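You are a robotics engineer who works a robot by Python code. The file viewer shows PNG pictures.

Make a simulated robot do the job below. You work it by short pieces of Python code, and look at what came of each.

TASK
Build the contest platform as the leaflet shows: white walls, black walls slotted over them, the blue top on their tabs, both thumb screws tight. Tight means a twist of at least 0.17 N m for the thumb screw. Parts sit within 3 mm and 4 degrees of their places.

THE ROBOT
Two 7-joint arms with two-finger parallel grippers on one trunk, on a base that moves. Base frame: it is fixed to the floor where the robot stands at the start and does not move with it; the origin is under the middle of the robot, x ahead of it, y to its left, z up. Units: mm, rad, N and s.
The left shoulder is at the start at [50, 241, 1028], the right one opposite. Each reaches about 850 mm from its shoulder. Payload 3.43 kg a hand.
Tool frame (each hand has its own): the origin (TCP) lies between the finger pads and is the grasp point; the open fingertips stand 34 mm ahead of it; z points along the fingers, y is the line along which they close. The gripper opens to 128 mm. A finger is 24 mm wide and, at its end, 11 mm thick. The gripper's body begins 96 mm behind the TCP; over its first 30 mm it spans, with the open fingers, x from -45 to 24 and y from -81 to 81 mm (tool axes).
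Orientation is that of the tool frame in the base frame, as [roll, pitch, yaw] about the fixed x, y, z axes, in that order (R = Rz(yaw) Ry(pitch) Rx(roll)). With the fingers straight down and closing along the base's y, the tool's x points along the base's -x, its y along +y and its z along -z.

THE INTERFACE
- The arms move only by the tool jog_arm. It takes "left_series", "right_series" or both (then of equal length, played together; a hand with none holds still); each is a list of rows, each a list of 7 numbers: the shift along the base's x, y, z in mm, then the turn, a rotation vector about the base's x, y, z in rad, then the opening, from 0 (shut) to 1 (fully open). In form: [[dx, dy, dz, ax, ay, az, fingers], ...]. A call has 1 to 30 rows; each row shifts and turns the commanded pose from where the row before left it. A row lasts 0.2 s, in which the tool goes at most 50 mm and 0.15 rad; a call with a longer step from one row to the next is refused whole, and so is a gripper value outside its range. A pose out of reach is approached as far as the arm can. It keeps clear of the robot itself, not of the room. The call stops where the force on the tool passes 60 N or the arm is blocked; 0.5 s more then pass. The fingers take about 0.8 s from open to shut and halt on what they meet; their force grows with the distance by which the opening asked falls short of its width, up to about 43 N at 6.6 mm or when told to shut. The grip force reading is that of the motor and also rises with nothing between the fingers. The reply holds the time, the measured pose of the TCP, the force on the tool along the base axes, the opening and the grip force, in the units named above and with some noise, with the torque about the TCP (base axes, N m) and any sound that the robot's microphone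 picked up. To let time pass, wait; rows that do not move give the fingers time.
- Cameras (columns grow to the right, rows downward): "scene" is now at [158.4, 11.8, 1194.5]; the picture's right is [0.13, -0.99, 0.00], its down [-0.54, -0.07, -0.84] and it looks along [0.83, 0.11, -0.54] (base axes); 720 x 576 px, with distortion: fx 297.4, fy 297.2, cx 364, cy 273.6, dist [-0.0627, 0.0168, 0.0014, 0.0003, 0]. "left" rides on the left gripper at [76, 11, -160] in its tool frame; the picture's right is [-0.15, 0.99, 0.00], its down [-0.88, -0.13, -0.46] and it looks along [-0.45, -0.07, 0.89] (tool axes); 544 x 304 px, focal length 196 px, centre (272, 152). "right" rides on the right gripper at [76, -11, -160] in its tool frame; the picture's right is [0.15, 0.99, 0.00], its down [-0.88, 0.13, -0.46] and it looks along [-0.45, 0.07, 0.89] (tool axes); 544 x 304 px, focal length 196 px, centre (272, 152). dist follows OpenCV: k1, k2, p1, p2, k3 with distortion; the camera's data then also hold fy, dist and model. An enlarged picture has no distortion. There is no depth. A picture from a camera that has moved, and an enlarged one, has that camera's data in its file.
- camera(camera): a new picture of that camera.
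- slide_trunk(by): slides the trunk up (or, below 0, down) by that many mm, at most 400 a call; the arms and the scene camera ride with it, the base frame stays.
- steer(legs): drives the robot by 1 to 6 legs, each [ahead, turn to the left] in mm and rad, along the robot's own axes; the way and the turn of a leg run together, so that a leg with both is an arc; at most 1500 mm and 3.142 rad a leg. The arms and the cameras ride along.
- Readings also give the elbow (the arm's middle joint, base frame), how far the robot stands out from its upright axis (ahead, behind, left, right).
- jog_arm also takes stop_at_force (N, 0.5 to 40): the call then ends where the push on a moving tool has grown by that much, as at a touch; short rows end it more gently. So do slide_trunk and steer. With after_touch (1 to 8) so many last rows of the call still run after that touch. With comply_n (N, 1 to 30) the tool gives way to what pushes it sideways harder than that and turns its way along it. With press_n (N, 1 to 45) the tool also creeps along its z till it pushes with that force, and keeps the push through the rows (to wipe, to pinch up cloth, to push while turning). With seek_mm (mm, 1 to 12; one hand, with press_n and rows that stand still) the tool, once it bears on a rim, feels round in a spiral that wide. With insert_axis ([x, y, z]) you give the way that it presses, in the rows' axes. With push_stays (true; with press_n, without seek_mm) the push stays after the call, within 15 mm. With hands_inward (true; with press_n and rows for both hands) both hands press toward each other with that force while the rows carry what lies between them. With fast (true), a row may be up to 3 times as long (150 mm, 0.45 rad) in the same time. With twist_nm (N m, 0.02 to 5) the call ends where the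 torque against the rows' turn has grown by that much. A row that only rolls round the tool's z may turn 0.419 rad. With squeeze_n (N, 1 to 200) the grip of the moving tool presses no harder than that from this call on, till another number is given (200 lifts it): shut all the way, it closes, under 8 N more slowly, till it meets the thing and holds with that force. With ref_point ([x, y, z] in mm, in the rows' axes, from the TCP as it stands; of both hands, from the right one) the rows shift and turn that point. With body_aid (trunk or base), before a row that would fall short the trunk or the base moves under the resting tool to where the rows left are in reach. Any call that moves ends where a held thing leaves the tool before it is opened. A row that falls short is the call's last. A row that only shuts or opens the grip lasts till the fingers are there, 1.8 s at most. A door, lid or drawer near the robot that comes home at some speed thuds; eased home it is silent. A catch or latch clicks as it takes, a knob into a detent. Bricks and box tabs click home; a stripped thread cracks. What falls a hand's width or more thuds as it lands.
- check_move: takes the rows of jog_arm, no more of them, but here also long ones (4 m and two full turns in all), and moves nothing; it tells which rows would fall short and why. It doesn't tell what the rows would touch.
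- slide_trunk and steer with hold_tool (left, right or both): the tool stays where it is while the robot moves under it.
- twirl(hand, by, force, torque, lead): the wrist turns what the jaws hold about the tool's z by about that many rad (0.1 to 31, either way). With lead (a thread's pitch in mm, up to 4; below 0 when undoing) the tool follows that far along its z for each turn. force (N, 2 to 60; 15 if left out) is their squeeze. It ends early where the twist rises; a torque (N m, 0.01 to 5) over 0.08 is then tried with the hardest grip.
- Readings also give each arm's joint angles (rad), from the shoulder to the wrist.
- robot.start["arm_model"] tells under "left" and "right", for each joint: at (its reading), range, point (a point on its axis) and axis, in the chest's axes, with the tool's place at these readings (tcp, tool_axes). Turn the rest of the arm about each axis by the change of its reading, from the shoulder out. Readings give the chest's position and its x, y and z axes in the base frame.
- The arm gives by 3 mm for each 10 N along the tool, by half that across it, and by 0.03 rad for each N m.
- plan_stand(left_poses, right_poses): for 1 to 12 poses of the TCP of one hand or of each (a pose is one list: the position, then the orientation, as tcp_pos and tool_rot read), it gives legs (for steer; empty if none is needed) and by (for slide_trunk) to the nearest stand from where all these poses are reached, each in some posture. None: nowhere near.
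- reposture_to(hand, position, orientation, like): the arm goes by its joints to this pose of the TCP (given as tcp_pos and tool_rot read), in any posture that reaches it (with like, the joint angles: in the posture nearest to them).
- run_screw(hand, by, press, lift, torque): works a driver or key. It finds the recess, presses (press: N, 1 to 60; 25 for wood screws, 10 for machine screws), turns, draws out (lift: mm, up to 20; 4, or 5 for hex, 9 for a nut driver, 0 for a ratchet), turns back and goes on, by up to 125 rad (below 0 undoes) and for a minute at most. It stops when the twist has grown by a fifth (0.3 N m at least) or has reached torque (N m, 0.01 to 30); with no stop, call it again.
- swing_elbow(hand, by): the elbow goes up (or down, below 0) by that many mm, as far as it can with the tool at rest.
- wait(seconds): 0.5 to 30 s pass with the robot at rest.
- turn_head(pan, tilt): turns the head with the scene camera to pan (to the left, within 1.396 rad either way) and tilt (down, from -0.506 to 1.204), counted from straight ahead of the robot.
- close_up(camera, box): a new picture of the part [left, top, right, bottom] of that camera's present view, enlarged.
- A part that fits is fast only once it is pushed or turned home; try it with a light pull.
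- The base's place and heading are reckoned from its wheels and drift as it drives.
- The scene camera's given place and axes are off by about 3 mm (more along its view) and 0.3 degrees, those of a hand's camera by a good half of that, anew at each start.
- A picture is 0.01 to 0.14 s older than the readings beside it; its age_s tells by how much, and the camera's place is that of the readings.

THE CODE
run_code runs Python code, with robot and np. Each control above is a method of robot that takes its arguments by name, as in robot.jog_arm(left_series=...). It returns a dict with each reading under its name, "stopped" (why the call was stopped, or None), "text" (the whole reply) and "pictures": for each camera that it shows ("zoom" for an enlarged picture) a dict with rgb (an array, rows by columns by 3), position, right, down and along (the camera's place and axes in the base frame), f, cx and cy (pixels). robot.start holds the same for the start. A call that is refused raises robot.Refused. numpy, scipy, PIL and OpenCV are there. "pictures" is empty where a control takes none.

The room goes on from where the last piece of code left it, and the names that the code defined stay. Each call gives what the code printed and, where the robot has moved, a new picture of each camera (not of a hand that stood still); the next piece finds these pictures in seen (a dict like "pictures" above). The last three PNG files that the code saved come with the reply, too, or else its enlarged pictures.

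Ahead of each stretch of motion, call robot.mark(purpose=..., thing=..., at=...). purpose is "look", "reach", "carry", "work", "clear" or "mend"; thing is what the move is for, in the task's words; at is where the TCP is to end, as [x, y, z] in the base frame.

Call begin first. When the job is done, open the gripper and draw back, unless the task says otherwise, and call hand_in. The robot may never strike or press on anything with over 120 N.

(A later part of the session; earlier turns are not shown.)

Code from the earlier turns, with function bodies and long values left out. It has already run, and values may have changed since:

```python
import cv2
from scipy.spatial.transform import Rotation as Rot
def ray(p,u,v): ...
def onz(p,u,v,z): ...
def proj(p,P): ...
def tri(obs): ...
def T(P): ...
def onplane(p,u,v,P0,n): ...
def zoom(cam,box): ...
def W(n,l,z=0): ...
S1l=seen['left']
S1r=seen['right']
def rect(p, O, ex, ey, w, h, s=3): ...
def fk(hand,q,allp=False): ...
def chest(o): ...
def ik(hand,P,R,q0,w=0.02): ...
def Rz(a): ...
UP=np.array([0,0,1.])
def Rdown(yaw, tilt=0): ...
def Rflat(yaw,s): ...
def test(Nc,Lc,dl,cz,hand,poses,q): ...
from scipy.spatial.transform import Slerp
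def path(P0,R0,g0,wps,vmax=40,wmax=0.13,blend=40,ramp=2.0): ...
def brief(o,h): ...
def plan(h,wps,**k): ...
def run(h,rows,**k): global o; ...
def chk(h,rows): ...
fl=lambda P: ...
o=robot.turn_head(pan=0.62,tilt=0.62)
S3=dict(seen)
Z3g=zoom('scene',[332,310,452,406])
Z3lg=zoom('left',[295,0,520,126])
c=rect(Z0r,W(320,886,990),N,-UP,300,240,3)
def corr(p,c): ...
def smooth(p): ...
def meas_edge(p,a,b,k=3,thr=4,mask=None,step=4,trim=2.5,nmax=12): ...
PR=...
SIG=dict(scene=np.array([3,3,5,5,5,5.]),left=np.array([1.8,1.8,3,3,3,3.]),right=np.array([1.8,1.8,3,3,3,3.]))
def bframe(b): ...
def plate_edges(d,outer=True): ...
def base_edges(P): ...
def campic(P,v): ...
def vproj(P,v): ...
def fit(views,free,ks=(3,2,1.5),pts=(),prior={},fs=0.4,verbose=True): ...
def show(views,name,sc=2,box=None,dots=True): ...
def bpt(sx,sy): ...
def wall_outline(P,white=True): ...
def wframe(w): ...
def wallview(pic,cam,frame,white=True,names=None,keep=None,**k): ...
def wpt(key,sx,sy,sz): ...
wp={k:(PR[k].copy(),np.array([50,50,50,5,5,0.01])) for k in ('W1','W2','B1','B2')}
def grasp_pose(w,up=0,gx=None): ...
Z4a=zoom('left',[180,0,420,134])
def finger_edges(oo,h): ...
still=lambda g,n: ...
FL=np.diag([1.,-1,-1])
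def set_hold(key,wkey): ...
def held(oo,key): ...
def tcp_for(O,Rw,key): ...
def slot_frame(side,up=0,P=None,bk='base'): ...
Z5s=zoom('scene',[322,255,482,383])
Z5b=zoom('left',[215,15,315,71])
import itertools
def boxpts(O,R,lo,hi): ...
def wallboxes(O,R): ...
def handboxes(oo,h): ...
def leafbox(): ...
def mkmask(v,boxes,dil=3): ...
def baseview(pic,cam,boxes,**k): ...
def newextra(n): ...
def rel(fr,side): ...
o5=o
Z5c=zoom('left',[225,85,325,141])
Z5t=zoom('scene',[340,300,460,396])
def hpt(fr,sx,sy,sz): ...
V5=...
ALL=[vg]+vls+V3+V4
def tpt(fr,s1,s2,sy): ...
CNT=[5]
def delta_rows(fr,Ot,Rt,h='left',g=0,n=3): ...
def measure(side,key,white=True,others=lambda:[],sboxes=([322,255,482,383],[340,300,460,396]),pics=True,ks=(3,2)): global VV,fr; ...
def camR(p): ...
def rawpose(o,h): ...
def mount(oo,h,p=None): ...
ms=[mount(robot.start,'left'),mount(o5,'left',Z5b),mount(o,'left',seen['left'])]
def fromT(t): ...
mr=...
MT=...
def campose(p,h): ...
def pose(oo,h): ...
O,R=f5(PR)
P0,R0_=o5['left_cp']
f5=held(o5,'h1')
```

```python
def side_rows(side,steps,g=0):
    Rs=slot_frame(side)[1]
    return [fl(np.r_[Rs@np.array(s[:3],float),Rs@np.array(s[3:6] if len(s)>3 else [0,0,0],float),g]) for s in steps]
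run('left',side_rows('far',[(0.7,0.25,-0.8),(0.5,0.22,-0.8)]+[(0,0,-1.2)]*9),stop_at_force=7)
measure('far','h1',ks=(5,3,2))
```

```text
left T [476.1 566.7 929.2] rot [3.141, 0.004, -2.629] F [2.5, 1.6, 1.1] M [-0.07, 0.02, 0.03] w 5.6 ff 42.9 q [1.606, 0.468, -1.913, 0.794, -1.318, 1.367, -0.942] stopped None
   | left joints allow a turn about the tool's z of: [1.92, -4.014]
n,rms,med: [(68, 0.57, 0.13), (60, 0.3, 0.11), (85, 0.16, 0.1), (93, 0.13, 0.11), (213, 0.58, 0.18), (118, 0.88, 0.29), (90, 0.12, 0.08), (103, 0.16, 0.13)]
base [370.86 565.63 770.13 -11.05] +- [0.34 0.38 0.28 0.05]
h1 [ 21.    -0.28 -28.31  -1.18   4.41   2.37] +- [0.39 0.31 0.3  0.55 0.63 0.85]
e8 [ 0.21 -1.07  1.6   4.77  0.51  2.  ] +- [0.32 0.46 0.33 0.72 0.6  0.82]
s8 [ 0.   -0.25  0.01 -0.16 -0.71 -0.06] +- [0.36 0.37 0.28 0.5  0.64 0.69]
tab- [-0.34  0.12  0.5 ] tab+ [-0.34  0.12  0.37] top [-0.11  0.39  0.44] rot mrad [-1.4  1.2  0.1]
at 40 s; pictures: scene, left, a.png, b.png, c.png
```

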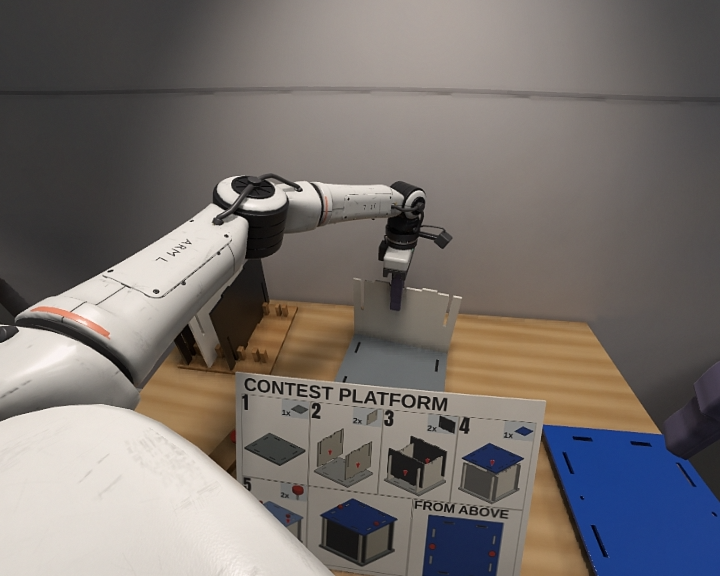

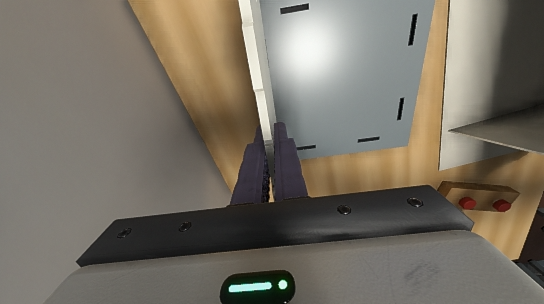

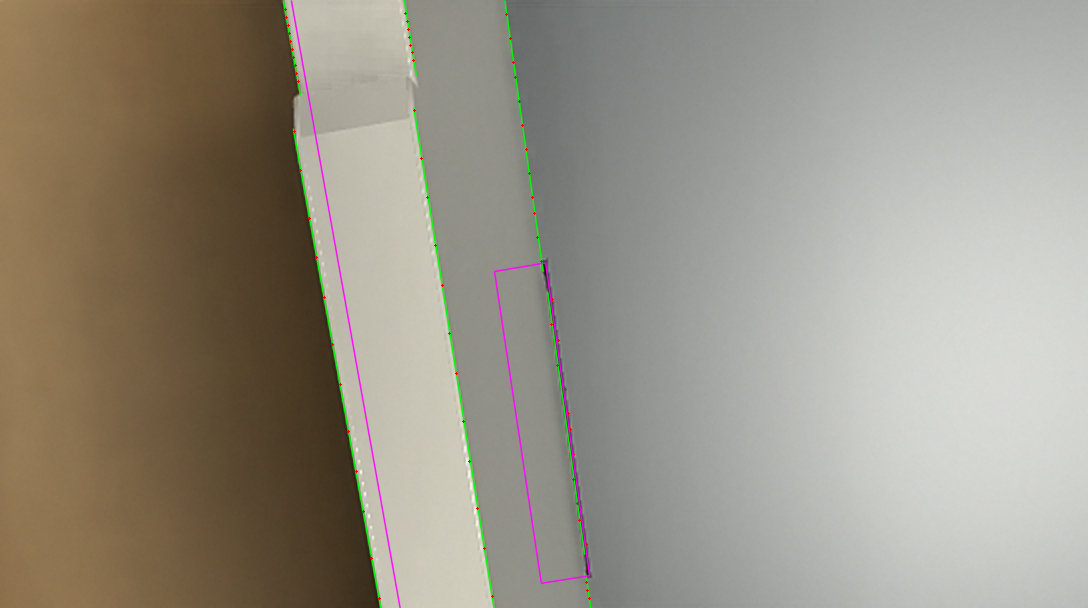

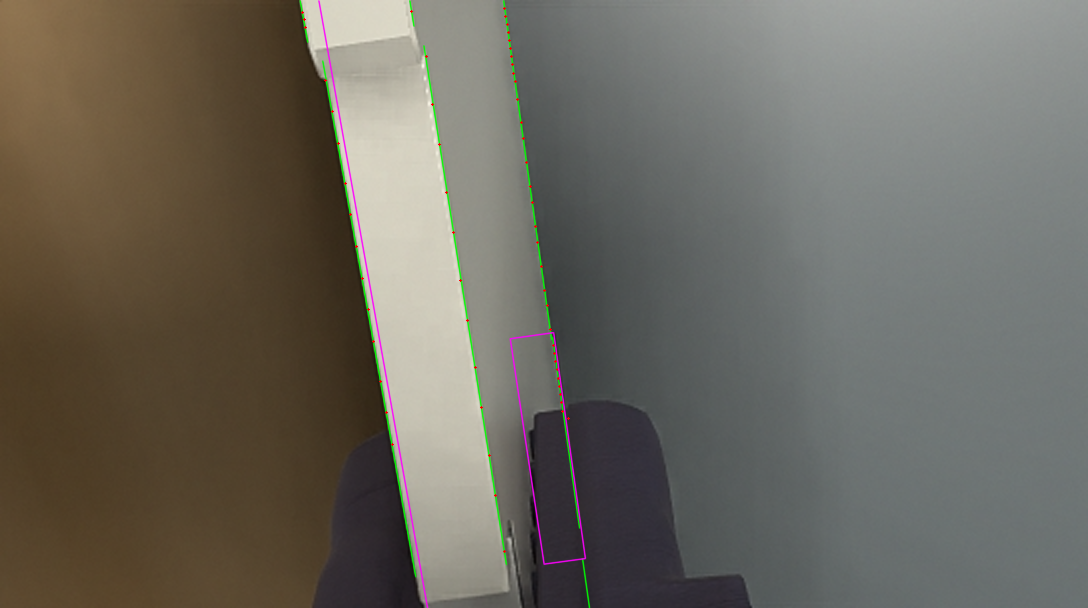

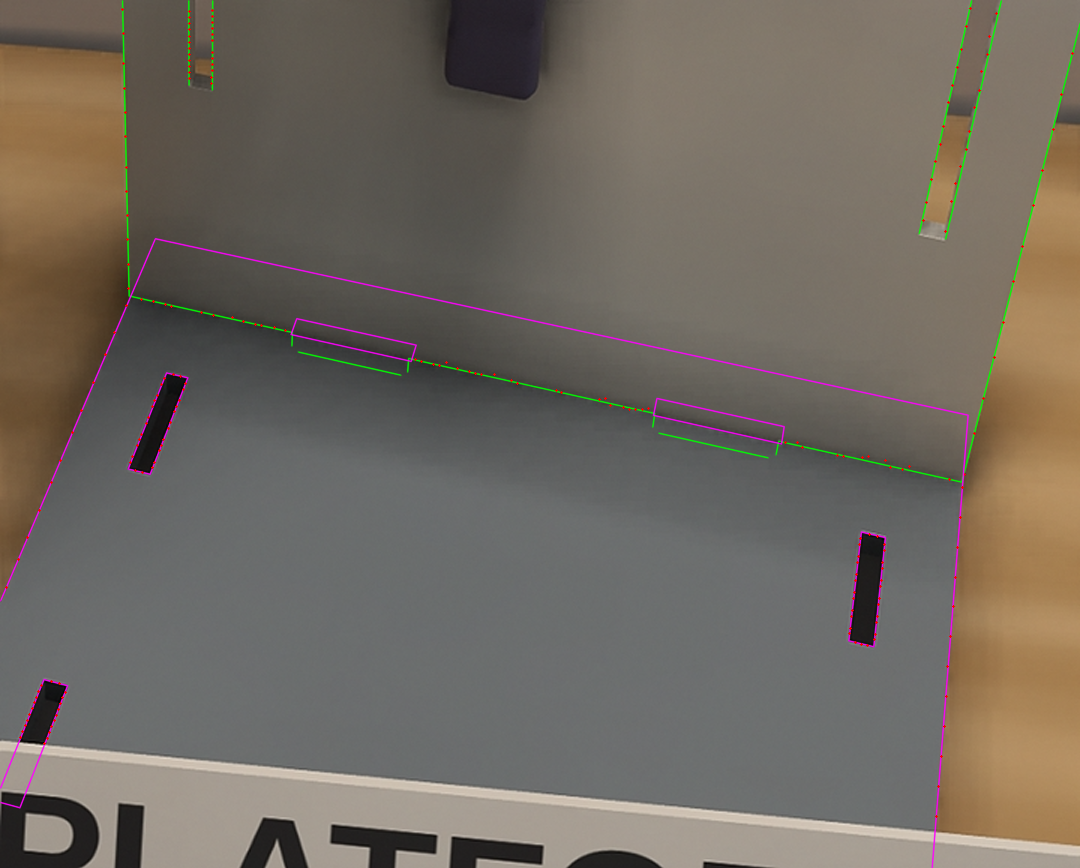

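```python
robot.mark(purpose='work',thing='first white wall',at=fl(pose(o,'left')[0]-UP*2))
run('left',side_rows('far',[(0,0,-1)]*2)+still(0,2))
robot.mark(purpose='clear',thing='first white wall',at=fl(pose(o,'left')[0]+UP*90))
run('left',still(0.1,1)+still(0.18,3))
Z6=zoom('scene',[322,255,482,383])
O,R=slot_frame('far'); t=T(O); PR['WF']=np.array([t[0],t[1],t[2],PR['base'][3]-90,0,0])
def standing(key,side,white=True):
    # params: dx,dy at the foot, dz, lean, pitch, yaw (mrad)
    if key not in PR or len(PR[key])!=6 or abs(PR[key][0])>50: PR[key]=np.zeros(6)
    SIG[key]=np.array([.6,.35,.3,50,1,3.])
    def f(P):
        O,R=slot_frame(side,0,P); H=P['wd'][0]; w=P[key]; R2=R@cv2.Rodrigues(w[3:]/1000)[0]
        return O-UP*H+R@w[:3]+R2[:,2]*H,R2
    return f
fF=standing('WF','far'); hb=handboxes(o,'left')
v=mkmask(wallview(Z6,'scene',fF,names=('end','top','toptab','slot')),hb)
fit([v],['WF'],ks=(6,3,2)); rel(fF,'far'); show([v],'a.png',sc=1.5)
```

```text
left T [476.3 566.9 928.9] rot [3.14, 0.002, -2.63] F [3.2, 2.6, 3.8] M [0.04, 0.18, -0.02] w 5.6 ff 43.1 q [1.604, 0.466, -1.913, 0.789, -1.316, 1.367, -0.948] stopped None
   | left_mean force: [2.7, 2.13, 3.29]
   | right_mean force: [-0.38, 0.26, 0.09]
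   | left joints allow a turn about the tool's z of: [1.92, -4.014]
left T [476.  566.1 925.5] rot [3.14, 0.002, -2.63] F [-0.4, 0.2, -0.1] M [0.02, 0.0, -0.01] w 23.0 ff 0.1 q [1.604, 0.469, -1.913, 0.792, -1.318, 1.363, -0.946] stopped None
   | left_mean force: [0.21, -0.01, -0.23]
   | right_mean force: [0.05, -0.05, 0.08]
   | left joints allow a turn about the tool's z of: [1.92, -4.014]
n,rms,med: [(170, 0.32, 0.13)]
WF [ 0.51  0.03  0.17  6.11 -0.03 -0.05] +- [0.07 0.26 0.18 2.05 0.59 0.85]
tab- [0.51 0.08 0.17] tab+ [0.51 0.07 0.17] top [ 0.51 -1.11  0.17] rot mrad [ 6.1 -0.  -0. ]
at 44 s; pictures: scene, left, a.png
```

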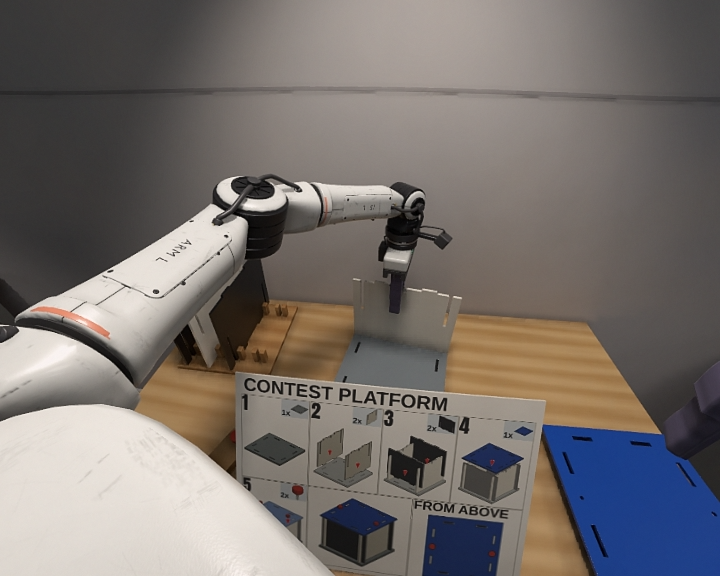

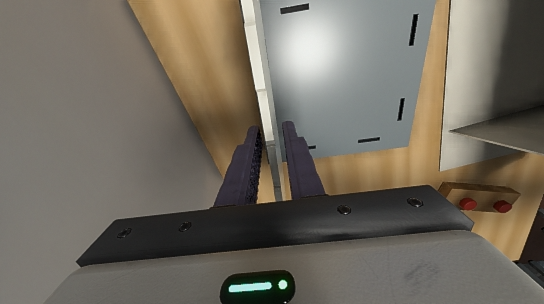

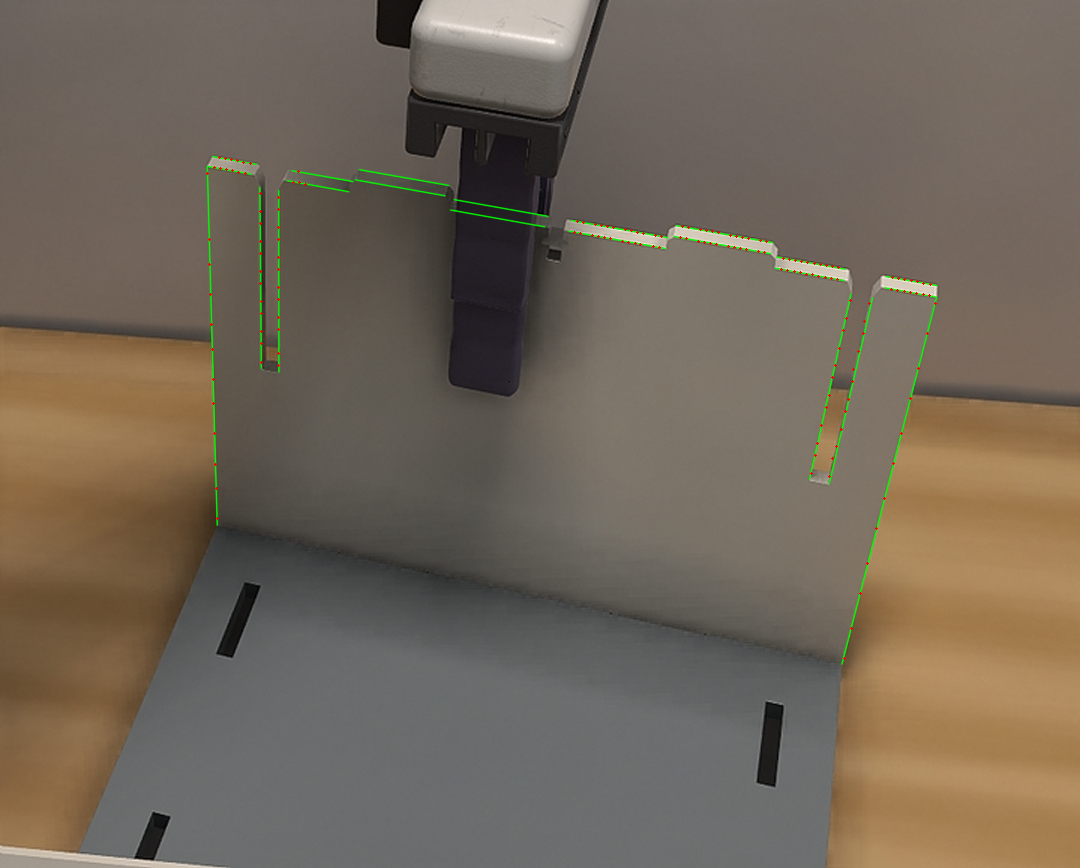

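```python
P0,R0_=pose(o,'left')
Pg,Rg=grasp_pose(PR['W2'],0); Pa,_=grasp_pose(PR['W2'],115)
rows=plan('left',[(P0+UP*115,R0_,0.22),(Pa,Rg,0.22),(Pg,Rg,0.19)],vmax=35,wmax=0.14,blend=[30,30])
chk('left',rows)
robot.mark(purpose='reach',thing='second white wall',at=fl(Pg))
run('left',rows)
def check_grasp(wkey,white):
    z=zoom('left',[190,0,350,90]); z2=zoom('left',[190,60,350,150]); hb=handboxes(o,'left')
    vs_=[mkmask(wallview(zz,'left',wkey,white,names=('top','toptab'),thr=2.5),hb) for zz in (z,z2)]
    fit(vs_,[wkey],ks=(7,4,2),prior={wkey:(PR[wkey].copy(),np.array([.01,3,1,.5,.01,.01]))})
    P0,R0=pose(o,'left'); O,R=wframe(PR[wkey]); print('wall in tool',R0.T@(O-P0),cv2.Rodrigues(R0.T@R@FL)[0].ravel()*1000)
    show([vs_[1]],'a.png')
check_grasp('W2',True)
```

```text
22 every row is in reach
left T [ 443.4 1004.4  931.8] rot [-3.112, 0.001, -0.885] F [-0.6, -0.7, 0.0] M [-0.02, 0.01, 0.0] w 25.8 ff 0.1 q [1.822, 1.457, -2.037, 1.166, -1.487, 1.391, 0.208] stopped None
   | left joints allow a turn about the tool's z of: [3.142, -2.793]
n,rms,med: [(48, 0.3, 0.09), (48, 0.32, 0.1)]
W2 [ 463.45 1002.12  966.13   -0.88    1.72   -0.  ] +- [0.01 0.04 0.29 0.02 0.01 0.01]
wall in tool [ 20.036   0.969 -34.413] [1.486 1.848 0.959]
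at 49 s; pictures: scene, left, a.png
```

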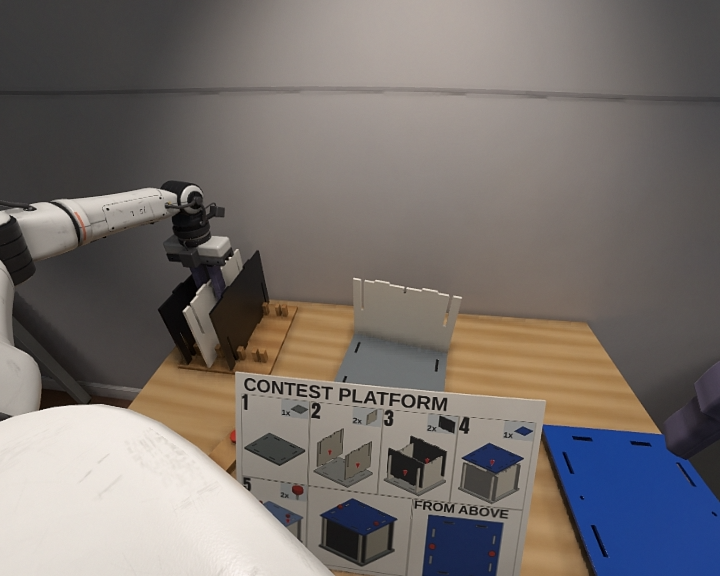

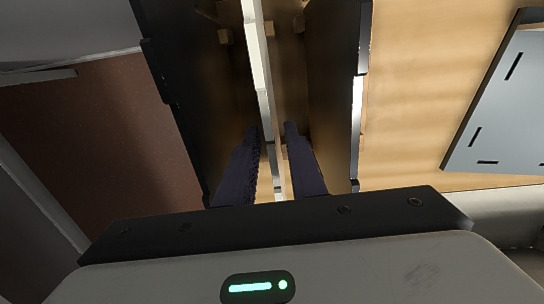

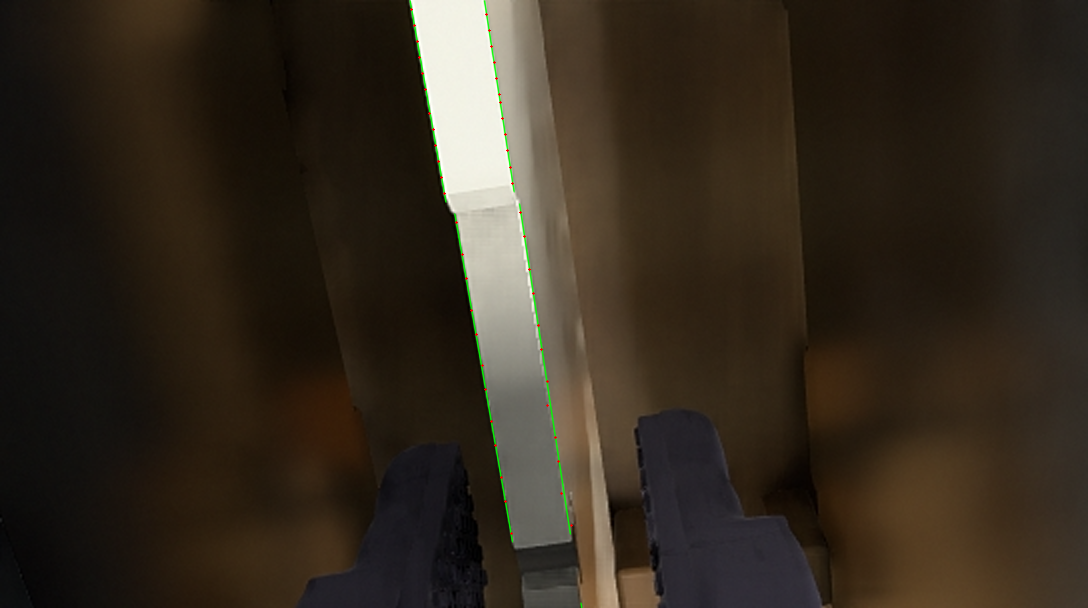

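```python
sc3=corr(S3['scene'],PR['scene']); l3=corr(S3['left'],PR['left'])
print([ (T(X),np.round(e,1)) for X,e in (tri([(sc3,545,400.5),(S3['right'],325,163)]),)])
# leaflet top edge: scene ray at mid length against the plane seen by the left camera
oa,da=ray(l3,487,208); ob_,db=ray(l3,543,204); nrm=np.cross(da,db)
print(T(onplane(corr(Z3g,PR['scene']),360,463,oa,nrm)))
P0,R0_=pose(o,'left')
run('left',[fl(np.r_[R0_[:,1]*1.2,0,0,0,0.1])]+still(0,3))
set_hold('h2','W2')
```

```text
[(array([ 158.435,  376.802, 1031.805]), array([0.2, 0.2]))]
[ 166.68   574.875 1025.019]
left T [ 444.3 1002.8  932.1] rot [-3.116, 0.001, -0.886] F [-1.6, -0.1, -0.1] M [-0.03, 0.04, -0.03] w 5.8 ff 43.3 q [1.82, 1.457, -2.037, 1.169, -1.485, 1.389, 0.209] stopped None
   | left_mean force: [-0.59, -0.33, 0.12]
   | right_mean force: [-0.11, -0.43, 0.04]
   | left joints allow a turn about the tool's z of: [3.142, -2.793]
hold [ 19.129  -0.509 -34.08 ] [ 3.137  0.325 -0.254]
at 50 s; pictures: scene, left
```

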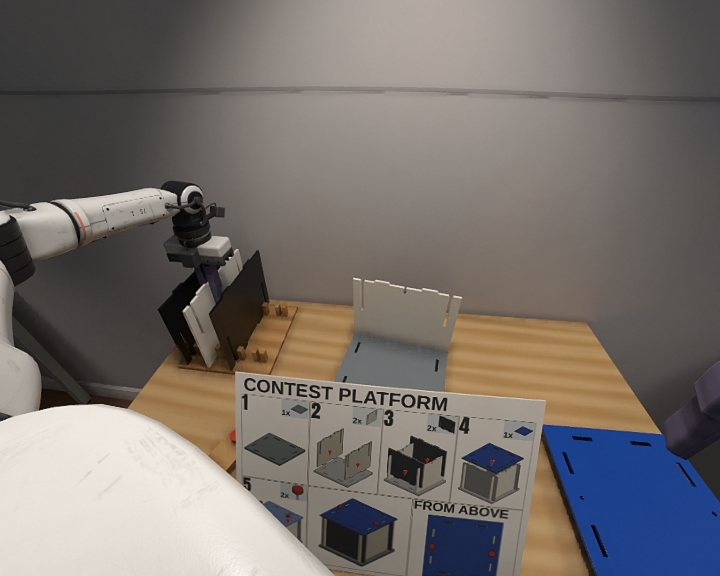

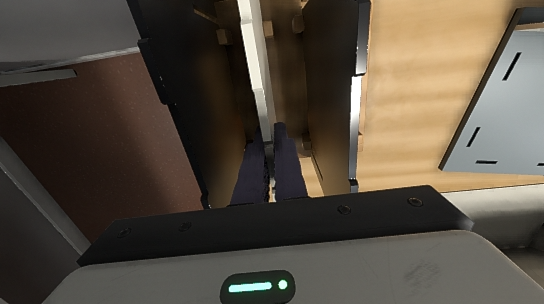

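```python
PR['h2'][1]=-0.5; PR['h2'][3]=1.4
P0,R0_=pose(o,'left')
Pt,Rt=tcp_for(*slot_frame('near',22),'h2')
Pl=P0-R0_[:,2]*240
Rm=Slerp([0,1],Rot.from_matrix(np.array([R0_,Rt])))
Pm=P0+(Pt-P0)*0.55; Pm[2]=Pl[2]-10
rows=plan('left',[(Pl,R0_,0),(Pm,Rm(0.55).as_matrix(),0),(Pt+UP*110,Rt,0),(Pt,Rt,0)],vmax=34,wmax=0.14,blend=[25,60,40])
chk('left',rows); print(len(rows))
```

```text
26 every row is in reach
26
at 50 s; pictures: scene
```

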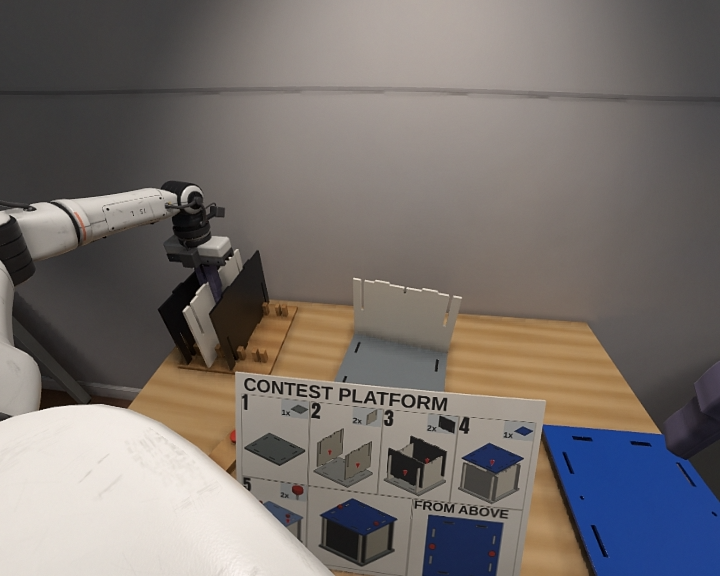

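```python
from scipy.spatial import ConvexHull
def leafbox(): return [np.array([W(n,l,z) for l in (372,806) for n,z in ((12,758),(160,1032),(168,1026),(215,758))])]
def dense(B,n=7):
    u=np.linspace(0,1,n); g=np.array(list(itertools.product(u,u,u)))
    return B[0]+g[:,:1]*(B[4]-B[0])+g[:,1:2]*(B[2]-B[0])+g[:,2:]*(B[1]-B[0])
def toolboxes(P0,R,w):
    B=[boxpts(P0,R,(-45,-81,-126),(24,81,-96)),boxpts(P0,R,(-45,-85,-165),(32,85,-126)),boxpts(P0,R,(50,-35,-205),(115,35,-145)),boxpts(P0,R,(-48,-48,-285),(48,48,-165))]
    for s in (-1,1): B+=[boxpts(P0,R,(-12,s*w/2,-96),(12,s*(w/2+11),34)),boxpts(P0,R,(-13,s*w/2,-96),(13,s*(w/2+20),0))]
    return B
def clear(h,rows,obs,load=None):
    P,R=pose(o,h); eq={k:ConvexHull(np.vstack(v)).equations for k,v in obs.items()}; best={}
    for i,r in enumerate(rows):
        for _ in range(2):
            P=P+np.array(r[:3])/2; R=cv2.Rodrigues(np.array(r[3:6],float)/2)[0]@R
            S={'hand':np.vstack([dense(b,4) for b in toolboxes(P,R,r[6]*128)])}
            if load: S['load']=np.vstack([dense(b,11) for b in load(P,R)])
            for sn,X in S.items():
                for k,e in eq.items():
                    d=(X@e[:,:3].T+e[:,3]).max(1).min()
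                    if d<best.get((sn,k),(1e9,))[0]: best[(sn,k)]=(round(float(d),1),i)
    print(best); return min(v[0] for v in best.values())
def wload(key): return lambda P,R:wallboxes(P+R@PR[key][:3],R@FL)
obs={'leaf':leafbox(),'far':wallboxes(*slot_frame('far')),'B1':wallboxes(*wframe(PR['B1'])),'B2':wallboxes(*wframe(PR['B2']))}
def heldx(pic,key,e):
    def f(P):
        P0,R=campose(corr(pic,P[e]),'left'); return P0+R@P[key][:3], R@cv2.Rodrigues(P[key][3:]/1000)[0]@FL
    return f
def measure(side,key,white=True,others=lambda:[],sboxes=([322,255,482,383],),lboxes=([250,0,450,112],[270,60,450,160]),pics=True,ks=(5,3,2),hs=1):
    global VV,fr,zs,zl,e_,s_
    CNT[0]+=1; e=e_=newextra(f'e{CNT[0]}'); s=s_=newextra(f's{CNT[0]}'); SIG[e]=SIG[e]*2.5
    hb=handboxes(o,'left'); ob=others()
    zs=[zoom('scene',b) for b in sboxes]; zl=[zoom('left',b) for b in ([215,15,315,71],[225,85,325,141])+tuple(lboxes)]
    fr=heldx(zl[0],key,e)
    pri={key:(PR[key].copy(),hs*np.array([1,.5,1,3,3,2.])),'base':(PR['base'].copy(),np.array([.3,.3,.3,.06]))}
    for k in ks:
        wb=wallboxes(*fr(PR))
        VV=[mkmask(wallview(z,'left',fr,white,names=('top','toptab','bot','bottab'),extra=e,thr=2.5),hb) for z in zl[:2]]+[baseview(z,'left',hb+wb+ob,extra=e) for z in zl]
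        VV+=[mkmask(wallview(z,'scene',fr,white,extra=s),hb+leafbox()) for z in zs]+[baseview(z,'scene',hb+wb+ob+leafbox(),extra=s) for z in zs]
        fit(VV,['base',key,e,s],ks=(k,),prior=pri,verbose=(k==ks[-1]))
    rel(fr,side)
    if pics: show([VV[0],VV[2]],'a.png');show([VV[4]],'b.png'); show([VV[1+len(zl)+len(zs)],VV[-1]],'c.png',sc=1.5)
if clear('left',rows,obs,wload('h2'))>15:
    robot.mark(purpose='carry',thing='second white wall',at=fl(Pt-UP*22))
    run('left',rows+still(0,2)); print(T(Pt))
    KW=dict(others=lambda:wallboxes(*slot_frame('far')),sboxes=([290,275,470,419],),lboxes=([120,0,340,123],[140,60,330,166]))
    measure('near','h2',**KW)
```

```text
{('hand', 'leaf'): (24.5, 25), ('hand', 'far'): (118.4, 24), ('hand', 'B1'): (35.5, 0), ('hand', 'B2'): (35.1, 2), ('load', 'leaf'): (32.8, 25), ('load', 'far'): (49.5, 14), ('load', 'B1'): (33.8, 8), ('load', 'B2'): (50.9, 3)}
left T [275.  604.5 944.1] rot [-3.137, 0.005, -2.63] F [0.4, 0.4, -4.2] M [0.03, -0.07, 0.0] w 5.8 ff 43.3 q [1.841, 0.86, -2.023, 1.934, -1.494, 1.286, -0.213] stopped None
   | left_mean force: [0.34, 0.34, -3.69]
   | right_mean force: [0.21, -0.09, 0.35]
   | left joints allow a turn about the tool's z of: [2.793, -3.142]
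[272.853 604.273 944.881]
n,rms,med: [(65, 1.0, 0.34), (57, 0.37, 0.18), (38, 0.28, 0.25), (12, 0.44, 0.35), (78, 0.18, 0.07), (43, 0.25, 0.1), (100, 0.34, 0.1), (5, 0.18, 0.12)]
base [370.88 565.55 770.56 -11.  ] +- [0.3  0.29 0.62 0.07]
h2 [ 20.92  -0.86 -32.44  -0.09  -0.97   0.59] +- [0.42 0.03 0.32 0.16 1.93 0.28]
e9 [ 1.22  0.31 -0.94  2.09  5.75  1.96] +- [0.77 0.58 0.61 1.22 1.95 1.52]
s9 [-0.09  2.63  3.47 -4.38 -0.11  0.68] +- [0.38 2.41 1.   4.24 0.59 1.15]
tab- [ 0.27 -0.55 20.18] tab+ [ 0.27 -0.36 19.62] top [ 1.26  0.2  19.89] rot mrad [-3.4  5.1  1.7]
at 56 s; pictures: scene, left, a.png, b.png, c.png
```

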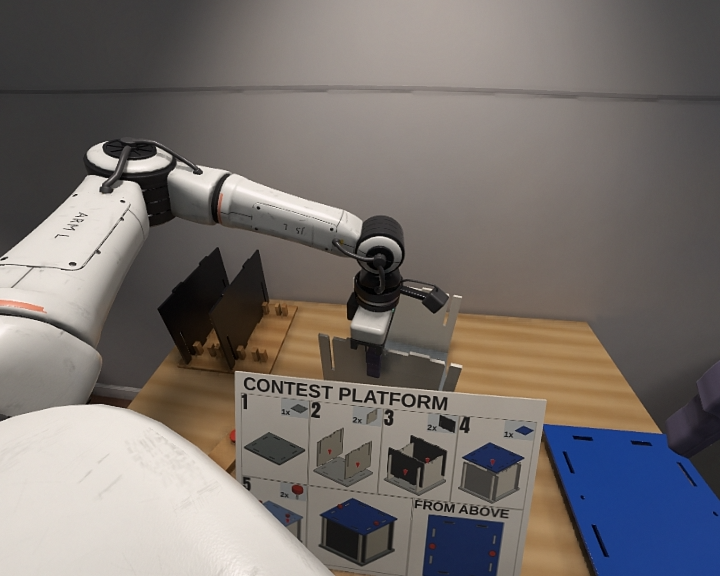

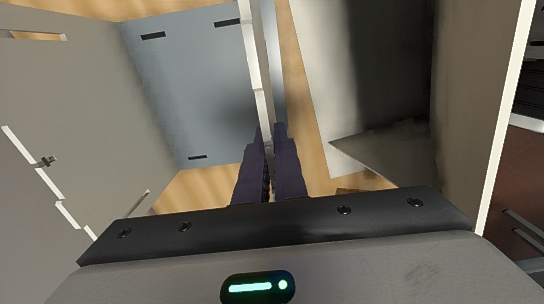

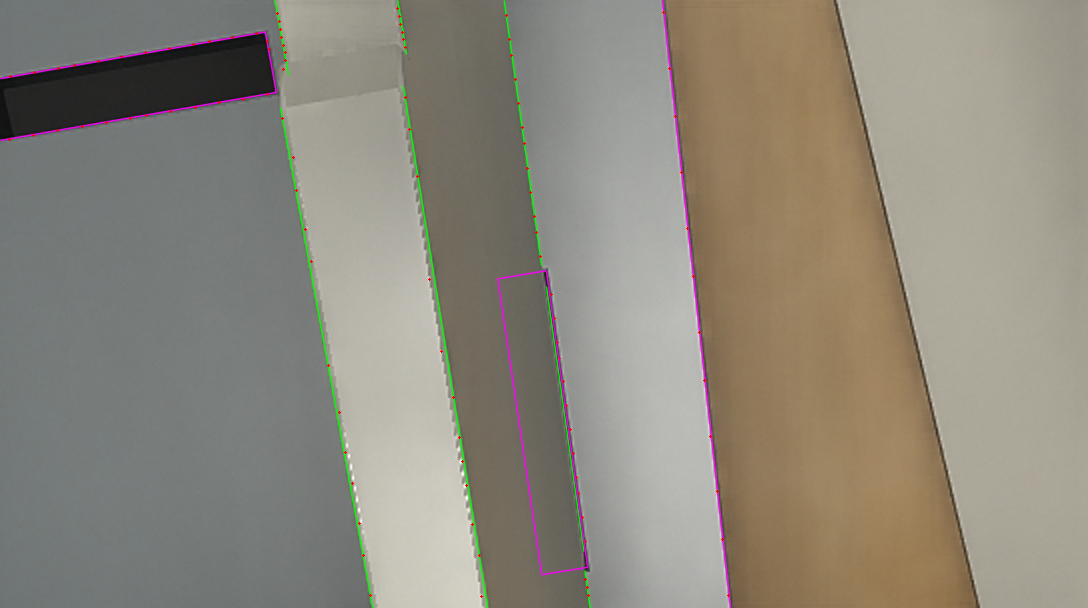

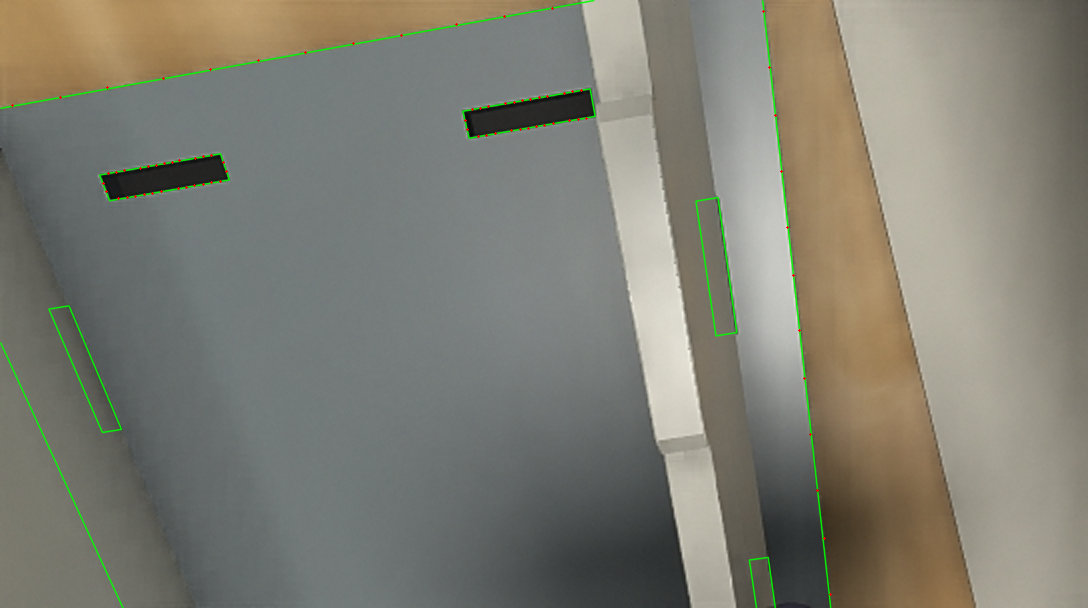

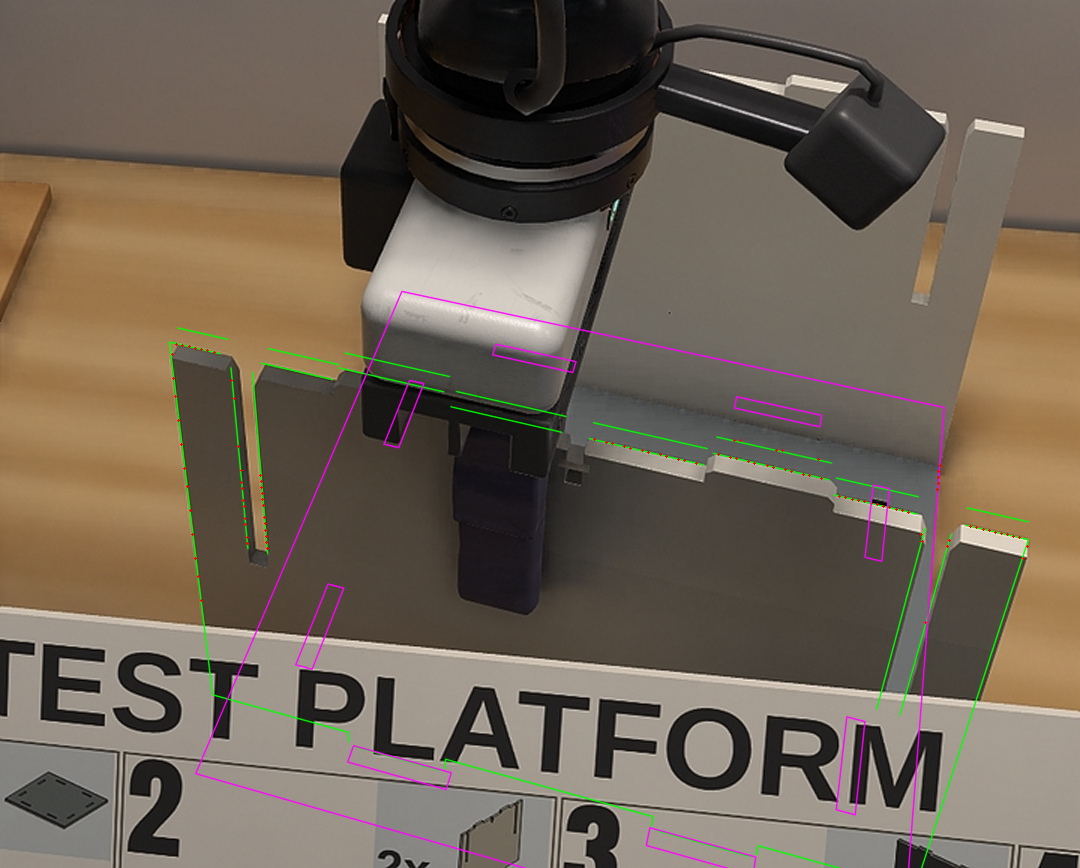

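```python
PR['ch']=np.array([2.4,3.6]) # top tab chamfer, half width of cross slot
def wall_outline(P,white=True):
    S,a,b,hl,hw=P['dim']; H,t,ht,tb,tt=P['wd']; c,sw=P['ch']; ch=3
    E=[]
    for s in (-1,1):
        E.append((s*S,0,s*S,-H,s,0,'end'))
        E.append((s*(b-ht+c),tt,s*(b+ht-c),tt,0,1,'toptab'))
        E.append((s*(b-ht+c),-H-tb,s*(b+ht-c),-H-tb,0,-1,'bottab'))
        E.append((s*(b-ht),-H,s*(b-ht),-H-tb+2,-s,0,'bottabside'))
        E.append((s*(b+ht),-H,s*(b+ht),-H-tb+2,s,0,'bottabside'))
        if white:
            E+=[(s*4,0,s*(b-ht),0,0,1,'top'),(s*(b+ht),0,s*(a-sw-ch),0,0,1,'top'),(s*(a+sw+ch),0,s*S,0,0,1,'top'),
                (s*(a-sw),-7,s*(a-sw),-H/2,0,0,'slot'),(s*(a+sw),-7,s*(a+sw),-H/2,0,0,'slot'),
                (0,-H,s*(b-ht),-H,0,-1,'bot'),(s*(b+ht),-H,s*S,-H,0,-1,'bot')]
        else:
            E+=[(0,0,s*(b-ht),0,0,1,'top'),(s*(b+ht),0,s*S,0,0,1,'top'),
                (s*(a-sw),-H+7,s*(a-sw),-H/2,0,0,'slot'),(s*(a+sw),-H+7,s*(a+sw),-H/2,0,0,'slot'),
                (0,-H,s*(b-ht),-H,0,-1,'bot'),(s*(b+ht),-H,s*(a-sw-ch),-H,0,-1,'bot'),(s*(a+sw+ch),-H,s*S,-H,0,-1,'bot')]
    return E
def wallview(pic,cam,frame,white=True,names=None,keep=None,**k):
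    fr=(lambda P:wframe(P[frame])) if isinstance(frame,str) else frame
    O,R=fr(PR); c=R.T@(np.array(pic['position'])-O); sy=np.sign(c[1]); sel=[]
    for i,e in enumerate(wall_outline(PR,white)):
        if names and e[6] not in names: continue
        if keep and not keep(e): continue
        sel.append((i,0,sy,2,sy))
        if e[6] in('end','top','toptab') and (c[0]-e[0])*e[4]+(c[2]-e[1])*e[5]>0: sel.append((i,0,-sy,2,-sy))
        if e[6]=='toptab' and cam!='scene': sel+=[(i,0,-1,0,1),(i,2,-1,2,1)]
        if e[6]=='end': sel.append((i,0,-1,0,1))
    def edges(P):
        E=wall_outline(P,white); t=P['wd'][1]; O,R=fr(P)
        return np.array([[[E[i][a],s*t,E[i][a+1]],[E[i][b],u*t,E[i][b+1]]] for i,a,s,b,u in sel])@R.T+O
    return dict(pic=pic,cam=cam,edges=edges,**k)
o9=o; f9=fr; zs9,zl9=zs,zl; hb9=handboxes(o9,'left'); P9,R9=pose(o9,'left'); hb9+=toolboxes(P9,R9,6)[1:4]
PR['s9']=np.zeros(6)
vv=dict(pic=zs9[0],cam='scene',extra='s9')
p9=[(vv,hpt(f9,1,-1,0),(1027/1.5,557/1.5)),(vv,hpt(f9,-1,-1,0),(172/1.5,360/1.5))]
print([ (proj(campic(PR,v),f(PR))-uv).round(1) for v,f,uv in p9])
f5=heldx(Z5b,'h1','e5'); PR['e5']=np.zeros(6); PR['h1']=np.array([21.3,-0.86,-30,-0.1,2,0.6]); hb5=handboxes(o5,'left')
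V5=[mkmask(wallview(z,'scene',f5,extra='s5'),hb5) for z in (Z5s,Z5t)]+V5[2:4]+[mkmask(wallview(z,'left',f5,names=('top','toptab','bot','bottab'),extra='e5',thr=2.5),hb5) for z in (Z5b,Z5c)]+V5[6:]
zf=zoom('left',[0,0,330,184]); zf2=zoom('left',[0,115,240,249])
PR['WF'][3]=0; SIG['WF'][3]=2
V9=[mkmask(wallview(z,'left',f9,names=('top','toptab','bot'),extra='e9',thr=2.5),hb9[:5]) for z in zl9[:2]]+VV[2:6]
V9f=[mkmask(wallview(z,'left',fF,names=('top','toptab','slot','end'),extra='e9'),hb9[:5]) for z in (zf,zf2)]
V9s=[mkmask(wallview(zs9[0],'scene',f9,extra='s9'),hb9+leafbox()),mkmask(wallview(zs9[0],'scene',fF,names=('top','slot','end'),extra='s9'),hb9+wallboxes(*f9(PR)))]
V6=[mkmask(wallview(Z6,'scene',fF,names=('end','top','toptab','slot')),handboxes(o5,'left'),dil=8)]
for k in ('e3','e4','e5','e9'): SIG[k]=np.array([.8,.8,.8,2,2,2.])
for k in ('s3','s5','s9'): SIG[k]=np.array([.3,.3,.3,.5,.5,.5])
hp={'h1':(np.array([21,0,-30,0,2,0.]),np.array([3,2,3,5,5,5.])),'h2':(np.array([20,0,-33,0,0,0.]),np.array([3,2,3,5,5,5.]))}
FREE=['base','dim','scene','left','W1','W2','wd','ch','e3','e4','e5','s3','s5','h1','h2','e9','s9','WF']
import time; t0=time.time()
fit(ALL+V5+V9+V6,FREE,ks=(5,),pts=p9*3,prior={**wp,**hp},verbose=False)
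fit(ALL+V5+V9+V6+V9s+V9f,FREE,ks=(3,2),prior={**wp,**hp}); print(time.time()-t0)
rel(f9,'near'); rel(fF,'far')
show(V9s,'a.png',sc=1.5); show([V9[0],V9[2]],'b.png'); show([V9f[1]],'c.png')
```

```text
[array([-2., -2.]), array([-1.1, -2.6])]
n,rms,med: [(164, 0.1, 0.07), (144, 0.16, 0.1), (141, 0.15, 0.12), (203, 0.24, 0.08), (101, 0.2, 0.15), (143, 0.19, 0.14), (106, 0.17, 0.14), (91, 0.18, 0.1), (181, 0.13, 0.11), (176, 0.14, 0.12), (251, 0.23, 0.1), (130, 0.25, 0.07), (142, 0.1, 0.05), (156, 0.21, 0.08), (70, 0.19, 0.12), (72, 0.24, 0.12), (29, 0.25, 0.16), (10, 0.32, 0.31), (63, 0.14, 0.09), (88, 0.22, 0.11), (64, 0.68, 0.13), (63, 0.25, 0.13), (38, 0.3, 0.23), (12, 0.62, 0.6), (78, 0.18, 0.08), (43, 0.24, 0.07), (199, 0.23, 0.11), (178, 0.15, 0.07), (12, 0.18, 0.17), (76, 0.66, 0.12), (91, 0.17, 0.13)]
base [371.39 566.41 772.17 -11.01] +- [0.7  0.84 1.94 0.12]
dim [125.22 102.23  55.14  18.67   3.33] +- [0.43 0.35 0.19 0.07 0.01]
scene [-0.43 -1.1  -1.28 -4.77  3.32 -0.31] +- [1.01 1.36 1.94 0.58 1.73 1.29]
left [ 0.42 -0.72 -0.14  0.41 -1.44 -1.52] +- [0.75 0.97 1.51 1.06 1.41 1.87]
W1 [461.01 884.58 965.62  -0.87   1.59   0.  ] +- [0.91 0.81 1.65 0.12 0.03 0.01]
W2 [ 462.81 1000.82  965.7    -0.89    1.7    -0.  ] +- [1.05 1.11 1.68 0.12 0.08 0.01]
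wd [185.27   3.    18.07   8.05   5.7 ] +- [0.66 0.01 0.1  0.06 0.03]
ch [1.74 3.3 ] +- [0.09 0.02]
e3 [ 0.17 -0.28  0.32 -1.9  -2.    0.9 ] +- [0.57 0.63 0.58 1.17 1.25 1.12]
e4 [-0.06 -0.04  0.09  0.22  1.17 -0.79] +- [0.57 0.57 0.49 1.09 1.23 1.12]
e5 [-0.26  0.29  0.03  1.02 -0.93 -1.24] +- [0.7  0.61 0.51 1.1  1.26 1.15]
s3 [ 0.1   0.18 -0.53 -1.24  0.12  0.03] +- [0.24 0.32 0.26 0.47 0.31 0.36]
s5 [-0.03  0.35 -0.24 -0.65 -0.12 -0.13] +- [0.23 0.37 0.23 0.52 0.29 0.36]
h1 [ 19.43   0.48 -30.3   -0.28   0.61  -0.21] +- [0.78 0.71 1.55 1.18 1.09 2.03]
h2 [ 20.05   0.31 -32.29  -0.97  -0.14  -0.43] +- [0.78 0.71 1.57 1.19 1.44 2.04]
e9 [ 0.41 -0.05 -0.42  0.16  1.23  0.38] +- [0.73 0.61 0.52 1.12 1.43 1.2 ]
s9 [-0.18  1.14  0.71 -0.63 -0.05  0.25] +- [0.24 0.61 0.37 0.89 0.33 0.54]
WF [-0.17  0.36  0.37  2.82 -0.36 -0.26] +- [0.08 0.19 0.18 1.65 0.58 0.72]
34.52740931510925
tab- [ 0.33 -0.64 19.49] tab+ [ 0.32 -0.4  18.89] top [ 1.38 -0.67 19.19] rot mrad [0.7 5.5 2.2]
tab- [-0.17  0.4   0.35] tab+ [-0.17  0.37  0.39] top [-0.24 -0.16  0.37] rot mrad [ 2.8 -0.4 -0.3]
at 56 s; pictures: a.png, b.png, c.png
```

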